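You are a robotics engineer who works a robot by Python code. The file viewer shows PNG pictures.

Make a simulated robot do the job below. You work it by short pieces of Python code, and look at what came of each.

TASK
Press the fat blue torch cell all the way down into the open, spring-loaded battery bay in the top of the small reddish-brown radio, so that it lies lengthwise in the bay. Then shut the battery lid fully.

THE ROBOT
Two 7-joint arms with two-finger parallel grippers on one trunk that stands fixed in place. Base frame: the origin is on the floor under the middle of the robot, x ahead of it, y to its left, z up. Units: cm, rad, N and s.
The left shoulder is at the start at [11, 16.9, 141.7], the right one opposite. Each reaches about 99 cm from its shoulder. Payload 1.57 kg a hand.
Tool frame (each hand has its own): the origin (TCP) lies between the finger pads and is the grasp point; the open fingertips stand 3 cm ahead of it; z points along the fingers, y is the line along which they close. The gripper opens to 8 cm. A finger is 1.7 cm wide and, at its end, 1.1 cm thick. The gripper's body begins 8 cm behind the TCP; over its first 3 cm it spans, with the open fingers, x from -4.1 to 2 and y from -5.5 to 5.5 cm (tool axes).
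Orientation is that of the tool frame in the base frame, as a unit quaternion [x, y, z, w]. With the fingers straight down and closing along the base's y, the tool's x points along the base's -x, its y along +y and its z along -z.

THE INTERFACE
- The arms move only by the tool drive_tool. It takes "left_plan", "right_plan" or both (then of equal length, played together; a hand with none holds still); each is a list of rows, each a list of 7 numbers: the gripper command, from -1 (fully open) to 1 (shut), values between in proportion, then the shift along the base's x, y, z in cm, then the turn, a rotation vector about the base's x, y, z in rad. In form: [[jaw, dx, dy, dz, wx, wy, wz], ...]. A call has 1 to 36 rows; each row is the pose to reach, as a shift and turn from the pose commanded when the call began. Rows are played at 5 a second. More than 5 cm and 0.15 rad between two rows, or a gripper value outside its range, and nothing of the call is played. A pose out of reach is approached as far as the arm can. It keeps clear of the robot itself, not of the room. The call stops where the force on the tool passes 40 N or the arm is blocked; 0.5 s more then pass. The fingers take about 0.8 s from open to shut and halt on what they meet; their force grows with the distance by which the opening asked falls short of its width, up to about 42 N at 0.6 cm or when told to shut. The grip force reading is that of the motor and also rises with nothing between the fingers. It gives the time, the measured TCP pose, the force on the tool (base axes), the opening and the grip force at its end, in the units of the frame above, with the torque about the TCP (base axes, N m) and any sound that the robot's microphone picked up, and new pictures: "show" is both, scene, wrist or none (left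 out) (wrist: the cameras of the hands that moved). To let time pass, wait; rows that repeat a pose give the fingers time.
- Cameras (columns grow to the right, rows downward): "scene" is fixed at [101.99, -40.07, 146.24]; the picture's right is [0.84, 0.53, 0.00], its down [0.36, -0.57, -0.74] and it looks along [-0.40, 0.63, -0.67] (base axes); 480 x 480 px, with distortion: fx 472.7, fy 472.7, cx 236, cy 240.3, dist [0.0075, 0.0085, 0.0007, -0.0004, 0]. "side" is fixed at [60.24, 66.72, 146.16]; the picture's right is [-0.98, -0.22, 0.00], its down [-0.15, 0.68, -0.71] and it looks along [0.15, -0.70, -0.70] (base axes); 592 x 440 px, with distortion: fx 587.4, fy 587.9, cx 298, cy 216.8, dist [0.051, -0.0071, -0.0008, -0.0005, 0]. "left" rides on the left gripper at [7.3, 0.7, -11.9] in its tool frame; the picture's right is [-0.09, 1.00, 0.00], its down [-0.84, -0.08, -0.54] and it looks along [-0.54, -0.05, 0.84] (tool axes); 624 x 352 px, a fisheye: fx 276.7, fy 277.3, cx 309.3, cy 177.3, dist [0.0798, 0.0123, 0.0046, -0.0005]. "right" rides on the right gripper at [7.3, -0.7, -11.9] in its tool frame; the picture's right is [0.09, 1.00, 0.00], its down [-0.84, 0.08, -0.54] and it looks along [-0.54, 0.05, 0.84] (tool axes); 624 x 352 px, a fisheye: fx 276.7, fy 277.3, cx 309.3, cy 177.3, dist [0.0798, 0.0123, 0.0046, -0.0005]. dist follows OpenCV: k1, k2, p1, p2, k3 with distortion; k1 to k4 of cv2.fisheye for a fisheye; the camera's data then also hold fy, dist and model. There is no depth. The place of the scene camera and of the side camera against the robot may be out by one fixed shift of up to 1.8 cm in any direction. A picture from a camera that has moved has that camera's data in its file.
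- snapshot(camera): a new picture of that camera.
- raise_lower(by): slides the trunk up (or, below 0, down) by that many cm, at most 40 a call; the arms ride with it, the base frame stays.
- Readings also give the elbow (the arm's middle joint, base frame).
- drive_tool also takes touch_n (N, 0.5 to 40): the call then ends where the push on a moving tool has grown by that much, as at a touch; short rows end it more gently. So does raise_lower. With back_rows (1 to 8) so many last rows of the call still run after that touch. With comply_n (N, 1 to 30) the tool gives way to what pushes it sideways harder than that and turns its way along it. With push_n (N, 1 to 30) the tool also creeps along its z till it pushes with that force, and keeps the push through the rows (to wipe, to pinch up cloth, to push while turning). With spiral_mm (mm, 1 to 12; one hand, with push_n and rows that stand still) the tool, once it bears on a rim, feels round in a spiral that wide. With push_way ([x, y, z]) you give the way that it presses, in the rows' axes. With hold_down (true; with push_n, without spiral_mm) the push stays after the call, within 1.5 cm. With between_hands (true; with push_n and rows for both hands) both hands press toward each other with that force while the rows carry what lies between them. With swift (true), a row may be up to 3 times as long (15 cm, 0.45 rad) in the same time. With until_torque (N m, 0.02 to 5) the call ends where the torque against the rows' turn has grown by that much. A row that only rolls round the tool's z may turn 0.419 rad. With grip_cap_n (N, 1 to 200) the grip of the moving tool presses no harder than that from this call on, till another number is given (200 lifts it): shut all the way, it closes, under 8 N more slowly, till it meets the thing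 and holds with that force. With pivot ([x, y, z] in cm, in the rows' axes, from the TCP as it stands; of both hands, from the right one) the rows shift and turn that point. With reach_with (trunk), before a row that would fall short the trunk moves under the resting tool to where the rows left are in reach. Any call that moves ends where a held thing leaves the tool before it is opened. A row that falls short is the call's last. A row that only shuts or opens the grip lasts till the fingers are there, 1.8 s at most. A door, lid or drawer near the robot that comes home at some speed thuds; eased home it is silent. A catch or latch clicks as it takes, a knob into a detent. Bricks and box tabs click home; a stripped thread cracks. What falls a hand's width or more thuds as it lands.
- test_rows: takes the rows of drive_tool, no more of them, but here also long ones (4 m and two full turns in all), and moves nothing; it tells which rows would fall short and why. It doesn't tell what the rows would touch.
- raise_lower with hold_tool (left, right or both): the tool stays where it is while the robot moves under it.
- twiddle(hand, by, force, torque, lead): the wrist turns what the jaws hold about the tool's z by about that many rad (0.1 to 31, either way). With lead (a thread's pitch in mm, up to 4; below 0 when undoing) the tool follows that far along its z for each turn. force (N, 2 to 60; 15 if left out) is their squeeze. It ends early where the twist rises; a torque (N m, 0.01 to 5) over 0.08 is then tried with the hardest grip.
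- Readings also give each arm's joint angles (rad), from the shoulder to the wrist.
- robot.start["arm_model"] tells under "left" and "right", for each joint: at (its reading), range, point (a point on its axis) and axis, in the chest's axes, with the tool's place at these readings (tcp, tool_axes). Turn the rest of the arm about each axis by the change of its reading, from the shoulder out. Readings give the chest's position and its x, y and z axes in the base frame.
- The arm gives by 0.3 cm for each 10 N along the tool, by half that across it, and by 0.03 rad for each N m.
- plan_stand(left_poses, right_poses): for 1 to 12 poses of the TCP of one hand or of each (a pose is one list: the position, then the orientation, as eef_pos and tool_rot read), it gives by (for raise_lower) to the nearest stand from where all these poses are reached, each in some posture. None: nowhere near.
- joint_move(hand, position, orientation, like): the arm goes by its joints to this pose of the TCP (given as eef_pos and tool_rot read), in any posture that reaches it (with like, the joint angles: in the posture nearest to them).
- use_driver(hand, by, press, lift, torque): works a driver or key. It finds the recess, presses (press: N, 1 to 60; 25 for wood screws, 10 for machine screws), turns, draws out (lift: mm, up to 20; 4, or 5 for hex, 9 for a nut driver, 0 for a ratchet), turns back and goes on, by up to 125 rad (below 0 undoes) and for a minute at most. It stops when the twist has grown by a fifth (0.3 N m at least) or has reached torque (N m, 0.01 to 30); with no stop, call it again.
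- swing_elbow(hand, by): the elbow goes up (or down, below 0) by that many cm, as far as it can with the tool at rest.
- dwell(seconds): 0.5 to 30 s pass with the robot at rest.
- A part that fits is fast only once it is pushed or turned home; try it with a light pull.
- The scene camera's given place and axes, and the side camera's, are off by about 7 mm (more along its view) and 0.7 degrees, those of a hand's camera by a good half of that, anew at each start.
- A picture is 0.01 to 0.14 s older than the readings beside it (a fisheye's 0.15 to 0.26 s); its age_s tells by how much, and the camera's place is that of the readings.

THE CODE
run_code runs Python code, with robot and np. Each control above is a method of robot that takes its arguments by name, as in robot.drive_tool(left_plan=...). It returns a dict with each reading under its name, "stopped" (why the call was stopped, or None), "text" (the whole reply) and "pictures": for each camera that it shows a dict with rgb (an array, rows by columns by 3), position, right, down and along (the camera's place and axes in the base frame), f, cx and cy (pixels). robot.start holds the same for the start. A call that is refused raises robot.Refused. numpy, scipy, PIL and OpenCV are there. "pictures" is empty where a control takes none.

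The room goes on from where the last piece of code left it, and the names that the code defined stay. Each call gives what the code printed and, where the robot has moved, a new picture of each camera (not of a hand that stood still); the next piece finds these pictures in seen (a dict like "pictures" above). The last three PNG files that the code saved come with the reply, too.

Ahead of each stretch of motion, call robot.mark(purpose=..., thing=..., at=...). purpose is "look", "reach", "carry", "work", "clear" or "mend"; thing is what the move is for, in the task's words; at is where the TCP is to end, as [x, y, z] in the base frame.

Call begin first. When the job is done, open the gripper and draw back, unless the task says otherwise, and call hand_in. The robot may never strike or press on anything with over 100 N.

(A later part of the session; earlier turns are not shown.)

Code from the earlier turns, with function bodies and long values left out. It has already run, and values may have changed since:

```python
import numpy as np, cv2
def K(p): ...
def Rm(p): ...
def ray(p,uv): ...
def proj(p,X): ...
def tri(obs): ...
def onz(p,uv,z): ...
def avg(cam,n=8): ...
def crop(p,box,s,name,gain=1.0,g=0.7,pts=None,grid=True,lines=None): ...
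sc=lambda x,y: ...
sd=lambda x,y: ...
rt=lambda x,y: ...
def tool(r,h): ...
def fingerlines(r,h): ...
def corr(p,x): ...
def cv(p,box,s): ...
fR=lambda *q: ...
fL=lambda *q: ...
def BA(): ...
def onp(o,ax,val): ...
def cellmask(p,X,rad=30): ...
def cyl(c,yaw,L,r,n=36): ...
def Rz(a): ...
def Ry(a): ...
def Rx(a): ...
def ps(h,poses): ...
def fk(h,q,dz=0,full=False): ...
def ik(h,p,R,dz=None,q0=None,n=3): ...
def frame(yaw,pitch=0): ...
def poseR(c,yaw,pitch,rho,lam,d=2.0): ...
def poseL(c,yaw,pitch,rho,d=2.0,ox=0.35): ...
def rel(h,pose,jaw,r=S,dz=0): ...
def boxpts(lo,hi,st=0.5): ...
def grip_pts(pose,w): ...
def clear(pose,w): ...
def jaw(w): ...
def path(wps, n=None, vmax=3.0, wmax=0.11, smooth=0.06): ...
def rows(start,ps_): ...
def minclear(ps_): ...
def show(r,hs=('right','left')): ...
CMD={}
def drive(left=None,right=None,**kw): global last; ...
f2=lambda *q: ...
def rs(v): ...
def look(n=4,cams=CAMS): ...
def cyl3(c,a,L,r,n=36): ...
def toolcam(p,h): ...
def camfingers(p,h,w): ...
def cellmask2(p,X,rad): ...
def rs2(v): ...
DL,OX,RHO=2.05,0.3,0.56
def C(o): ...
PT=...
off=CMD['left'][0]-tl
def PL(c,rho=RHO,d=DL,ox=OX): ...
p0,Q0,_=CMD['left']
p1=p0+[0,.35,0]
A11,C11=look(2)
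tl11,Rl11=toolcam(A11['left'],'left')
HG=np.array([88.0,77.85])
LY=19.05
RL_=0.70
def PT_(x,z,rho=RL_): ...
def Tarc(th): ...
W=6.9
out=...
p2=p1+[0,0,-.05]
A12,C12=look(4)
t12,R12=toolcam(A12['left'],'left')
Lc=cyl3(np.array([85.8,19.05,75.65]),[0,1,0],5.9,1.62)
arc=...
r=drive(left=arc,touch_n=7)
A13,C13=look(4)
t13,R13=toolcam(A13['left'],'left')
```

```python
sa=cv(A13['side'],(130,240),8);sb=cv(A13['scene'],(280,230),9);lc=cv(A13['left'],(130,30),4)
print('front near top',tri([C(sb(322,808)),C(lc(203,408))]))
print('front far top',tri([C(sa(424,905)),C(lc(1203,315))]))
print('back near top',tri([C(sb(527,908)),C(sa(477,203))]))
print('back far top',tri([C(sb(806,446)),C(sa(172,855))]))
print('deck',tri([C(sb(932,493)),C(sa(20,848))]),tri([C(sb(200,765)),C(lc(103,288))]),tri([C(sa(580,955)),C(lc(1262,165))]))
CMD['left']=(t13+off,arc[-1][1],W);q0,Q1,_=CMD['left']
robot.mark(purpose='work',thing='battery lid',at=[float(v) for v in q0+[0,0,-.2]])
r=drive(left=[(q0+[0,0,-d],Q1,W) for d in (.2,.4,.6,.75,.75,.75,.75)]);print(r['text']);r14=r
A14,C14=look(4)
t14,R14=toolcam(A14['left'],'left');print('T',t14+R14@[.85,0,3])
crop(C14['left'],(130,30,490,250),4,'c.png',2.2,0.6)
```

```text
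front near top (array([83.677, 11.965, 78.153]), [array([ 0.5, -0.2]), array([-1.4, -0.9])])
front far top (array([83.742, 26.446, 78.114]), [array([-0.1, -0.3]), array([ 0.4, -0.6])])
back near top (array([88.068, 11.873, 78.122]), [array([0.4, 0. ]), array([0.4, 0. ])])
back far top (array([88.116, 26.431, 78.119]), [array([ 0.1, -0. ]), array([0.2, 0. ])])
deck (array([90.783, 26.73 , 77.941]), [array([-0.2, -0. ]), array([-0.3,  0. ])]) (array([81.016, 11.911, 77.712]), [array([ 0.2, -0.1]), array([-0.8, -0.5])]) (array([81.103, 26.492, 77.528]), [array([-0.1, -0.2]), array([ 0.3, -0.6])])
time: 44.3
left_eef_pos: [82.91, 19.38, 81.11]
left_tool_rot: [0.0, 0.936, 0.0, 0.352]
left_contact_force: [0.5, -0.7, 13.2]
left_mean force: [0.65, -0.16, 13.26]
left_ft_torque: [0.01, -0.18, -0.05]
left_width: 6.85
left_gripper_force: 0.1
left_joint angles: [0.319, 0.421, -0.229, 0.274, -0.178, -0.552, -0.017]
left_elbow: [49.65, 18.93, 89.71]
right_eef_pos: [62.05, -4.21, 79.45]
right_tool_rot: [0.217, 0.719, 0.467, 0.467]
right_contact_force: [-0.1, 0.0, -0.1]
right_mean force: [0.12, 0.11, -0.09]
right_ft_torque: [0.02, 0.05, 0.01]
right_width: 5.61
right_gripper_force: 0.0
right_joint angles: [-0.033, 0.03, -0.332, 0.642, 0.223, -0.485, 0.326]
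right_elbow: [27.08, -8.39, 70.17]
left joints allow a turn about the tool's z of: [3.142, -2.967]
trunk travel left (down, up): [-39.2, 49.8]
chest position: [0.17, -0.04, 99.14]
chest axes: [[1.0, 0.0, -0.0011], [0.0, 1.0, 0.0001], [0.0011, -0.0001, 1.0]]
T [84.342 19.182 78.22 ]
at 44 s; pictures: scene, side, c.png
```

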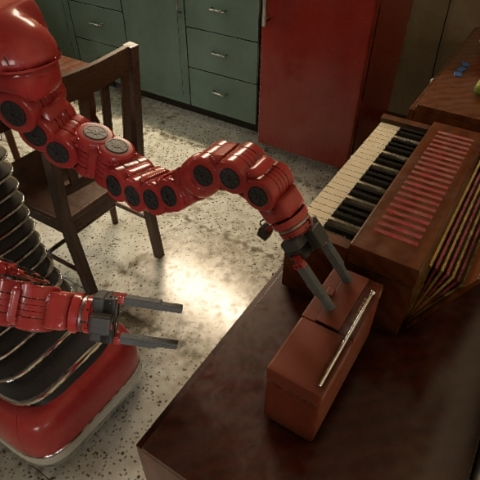

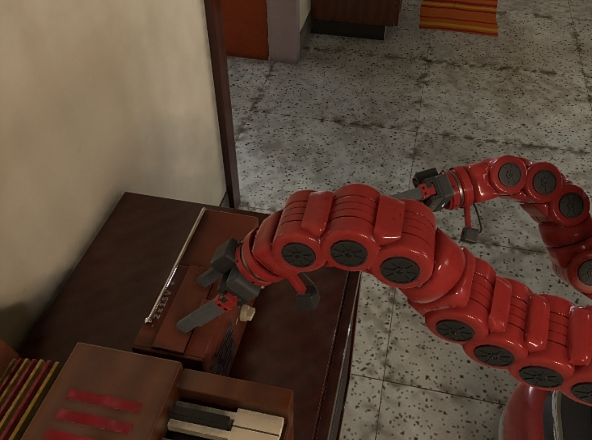

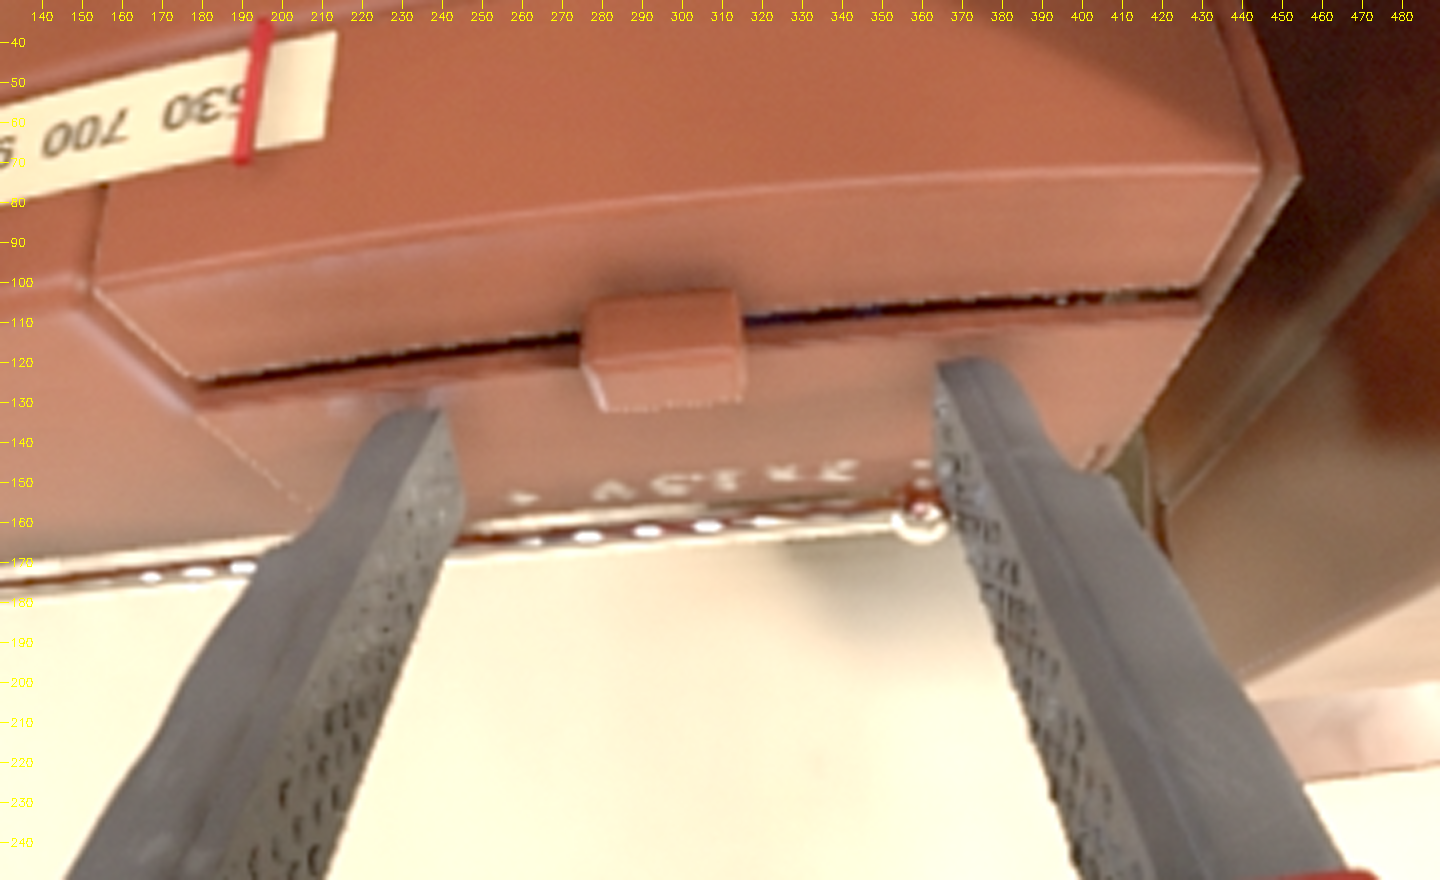

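```python
end=q0+[-9,0,9]
pp=path([CMD['left'],(q0+[0,0,2.0],Q1,W),(end,Q1,8)],vmax=2.4,smooth=.04)
robot.mark(purpose='clear',thing='battery lid',at=[float(v) for v in end])
r=drive(left=pp);show(r);print([l for l in r['text'].split('\n') if 'heard' in l])
A15,C15=look(4)
LID=[[(83.68,11.93,78.13),(83.74,26.44,78.13),(88.1,26.44,78.13),(88.07,11.9,78.13),(83.68,11.93,78.13)]]
crop(C15['side'],(120,195,320,385),5,'a.png',1.8,0.6,pts=LID[0])
crop(C15['scene'],(240,240,400,450),5,'b.png',1.6,0.6,pts=LID[0]+[PT['top_front_near'],PT['bot']])
crop(C15['left'],(100,0,500,220),3,'c.png',2.2,0.6)
```

```text
t 47.5 stopped None
right [62.12 -4.09 79.42] [0.217 0.719 0.467 0.467] F [0.5, 0.5, 0.7] w 5.61 g 0.0 q [-0.035, 0.03, -0.333, 0.642, 0.222, -0.487, 0.325]
left [73.97 19.29 89.91] [0.    0.939 0.001 0.344] F [0.0, 0.3, -0.8] w 7.94 g 0.0 q [0.581, 0.419, -0.534, 0.363, -0.586, -0.688, -0.129]
[]
at 47 s; pictures: scene, left, side, a.png, b.png, c.png
```

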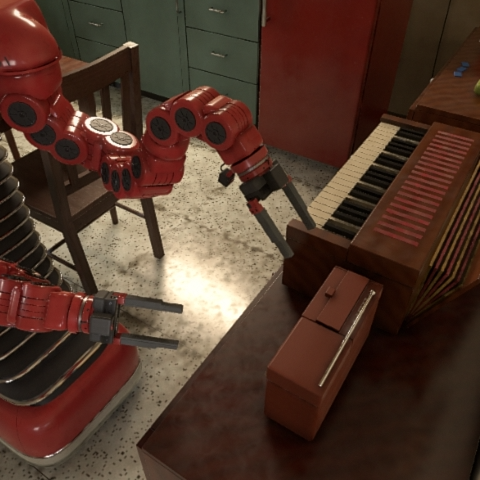

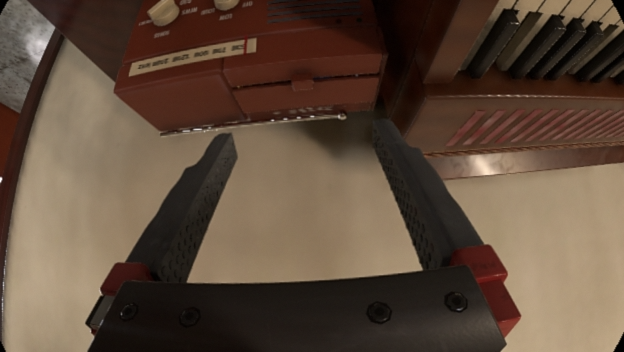

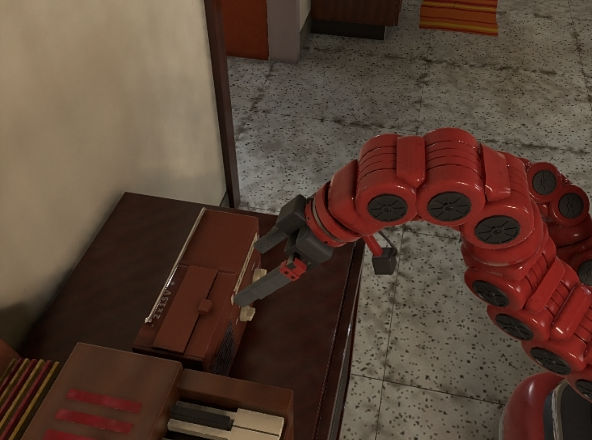

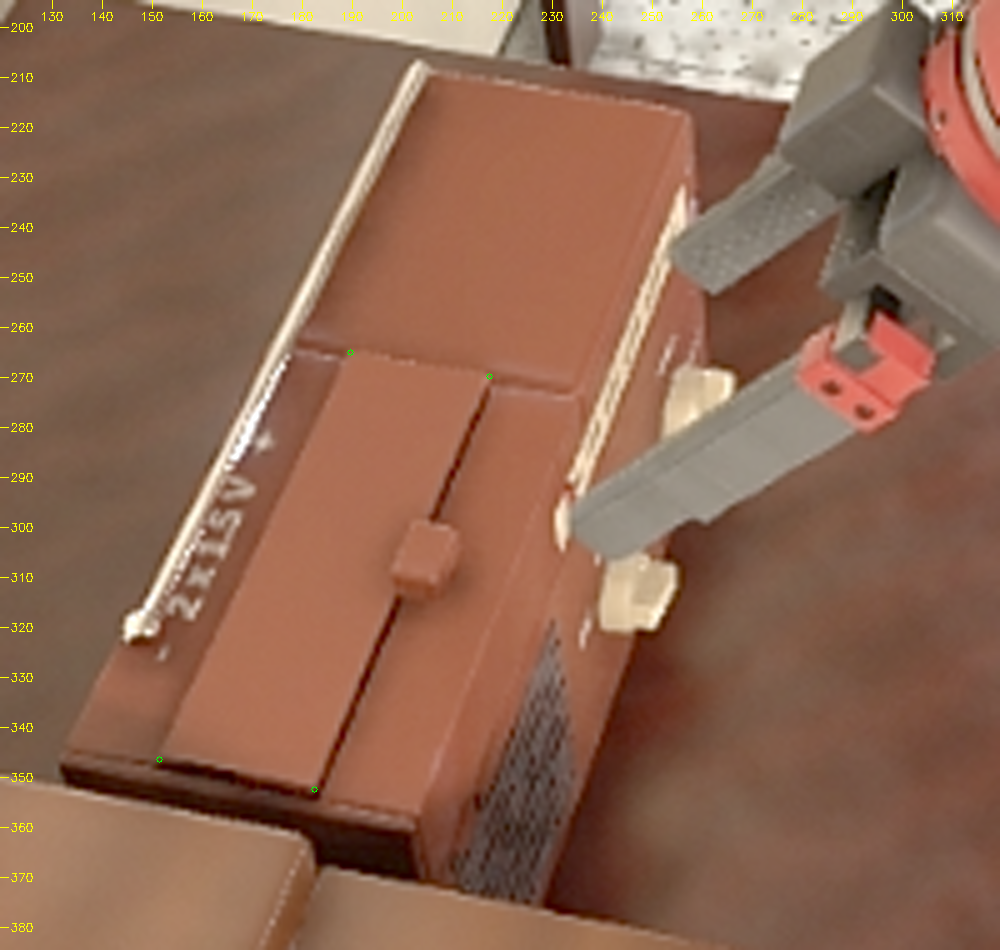

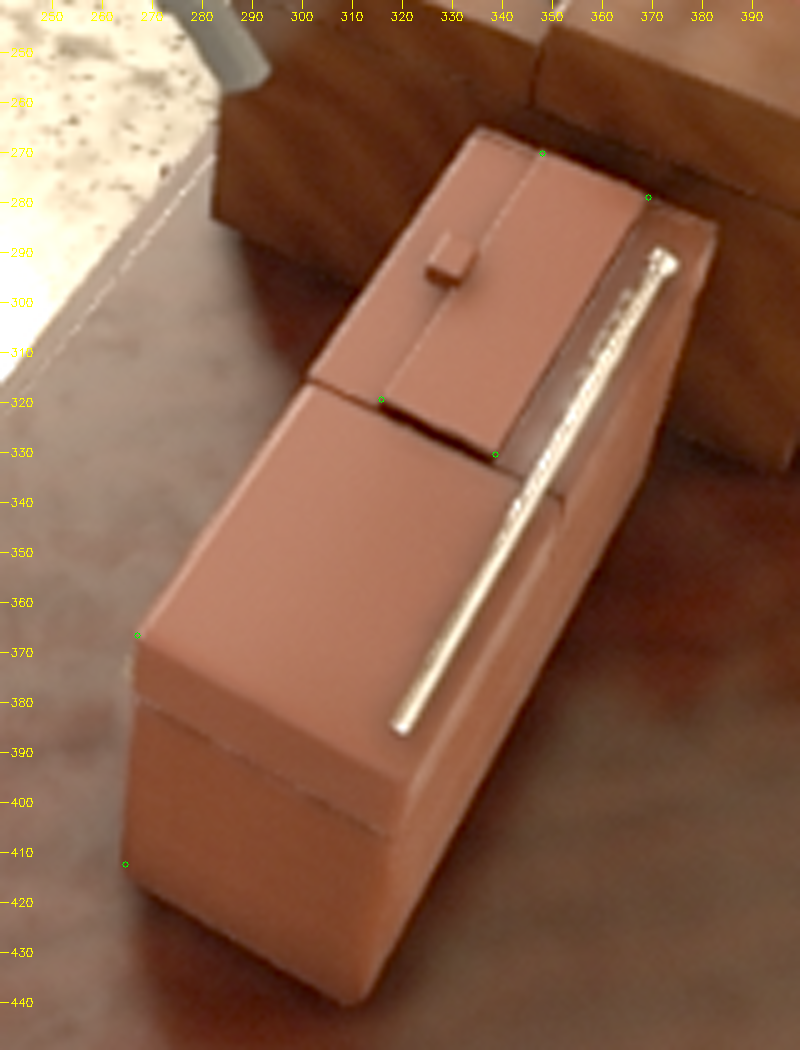

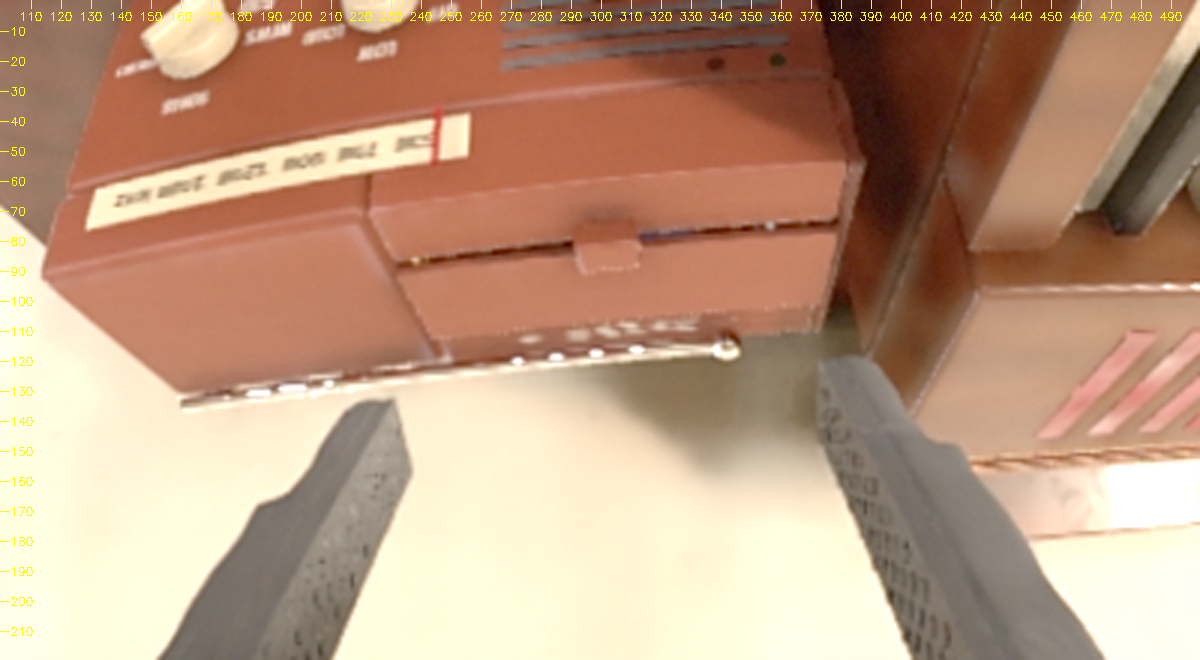

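Request:
hand_in()

```text
Handed in.
```

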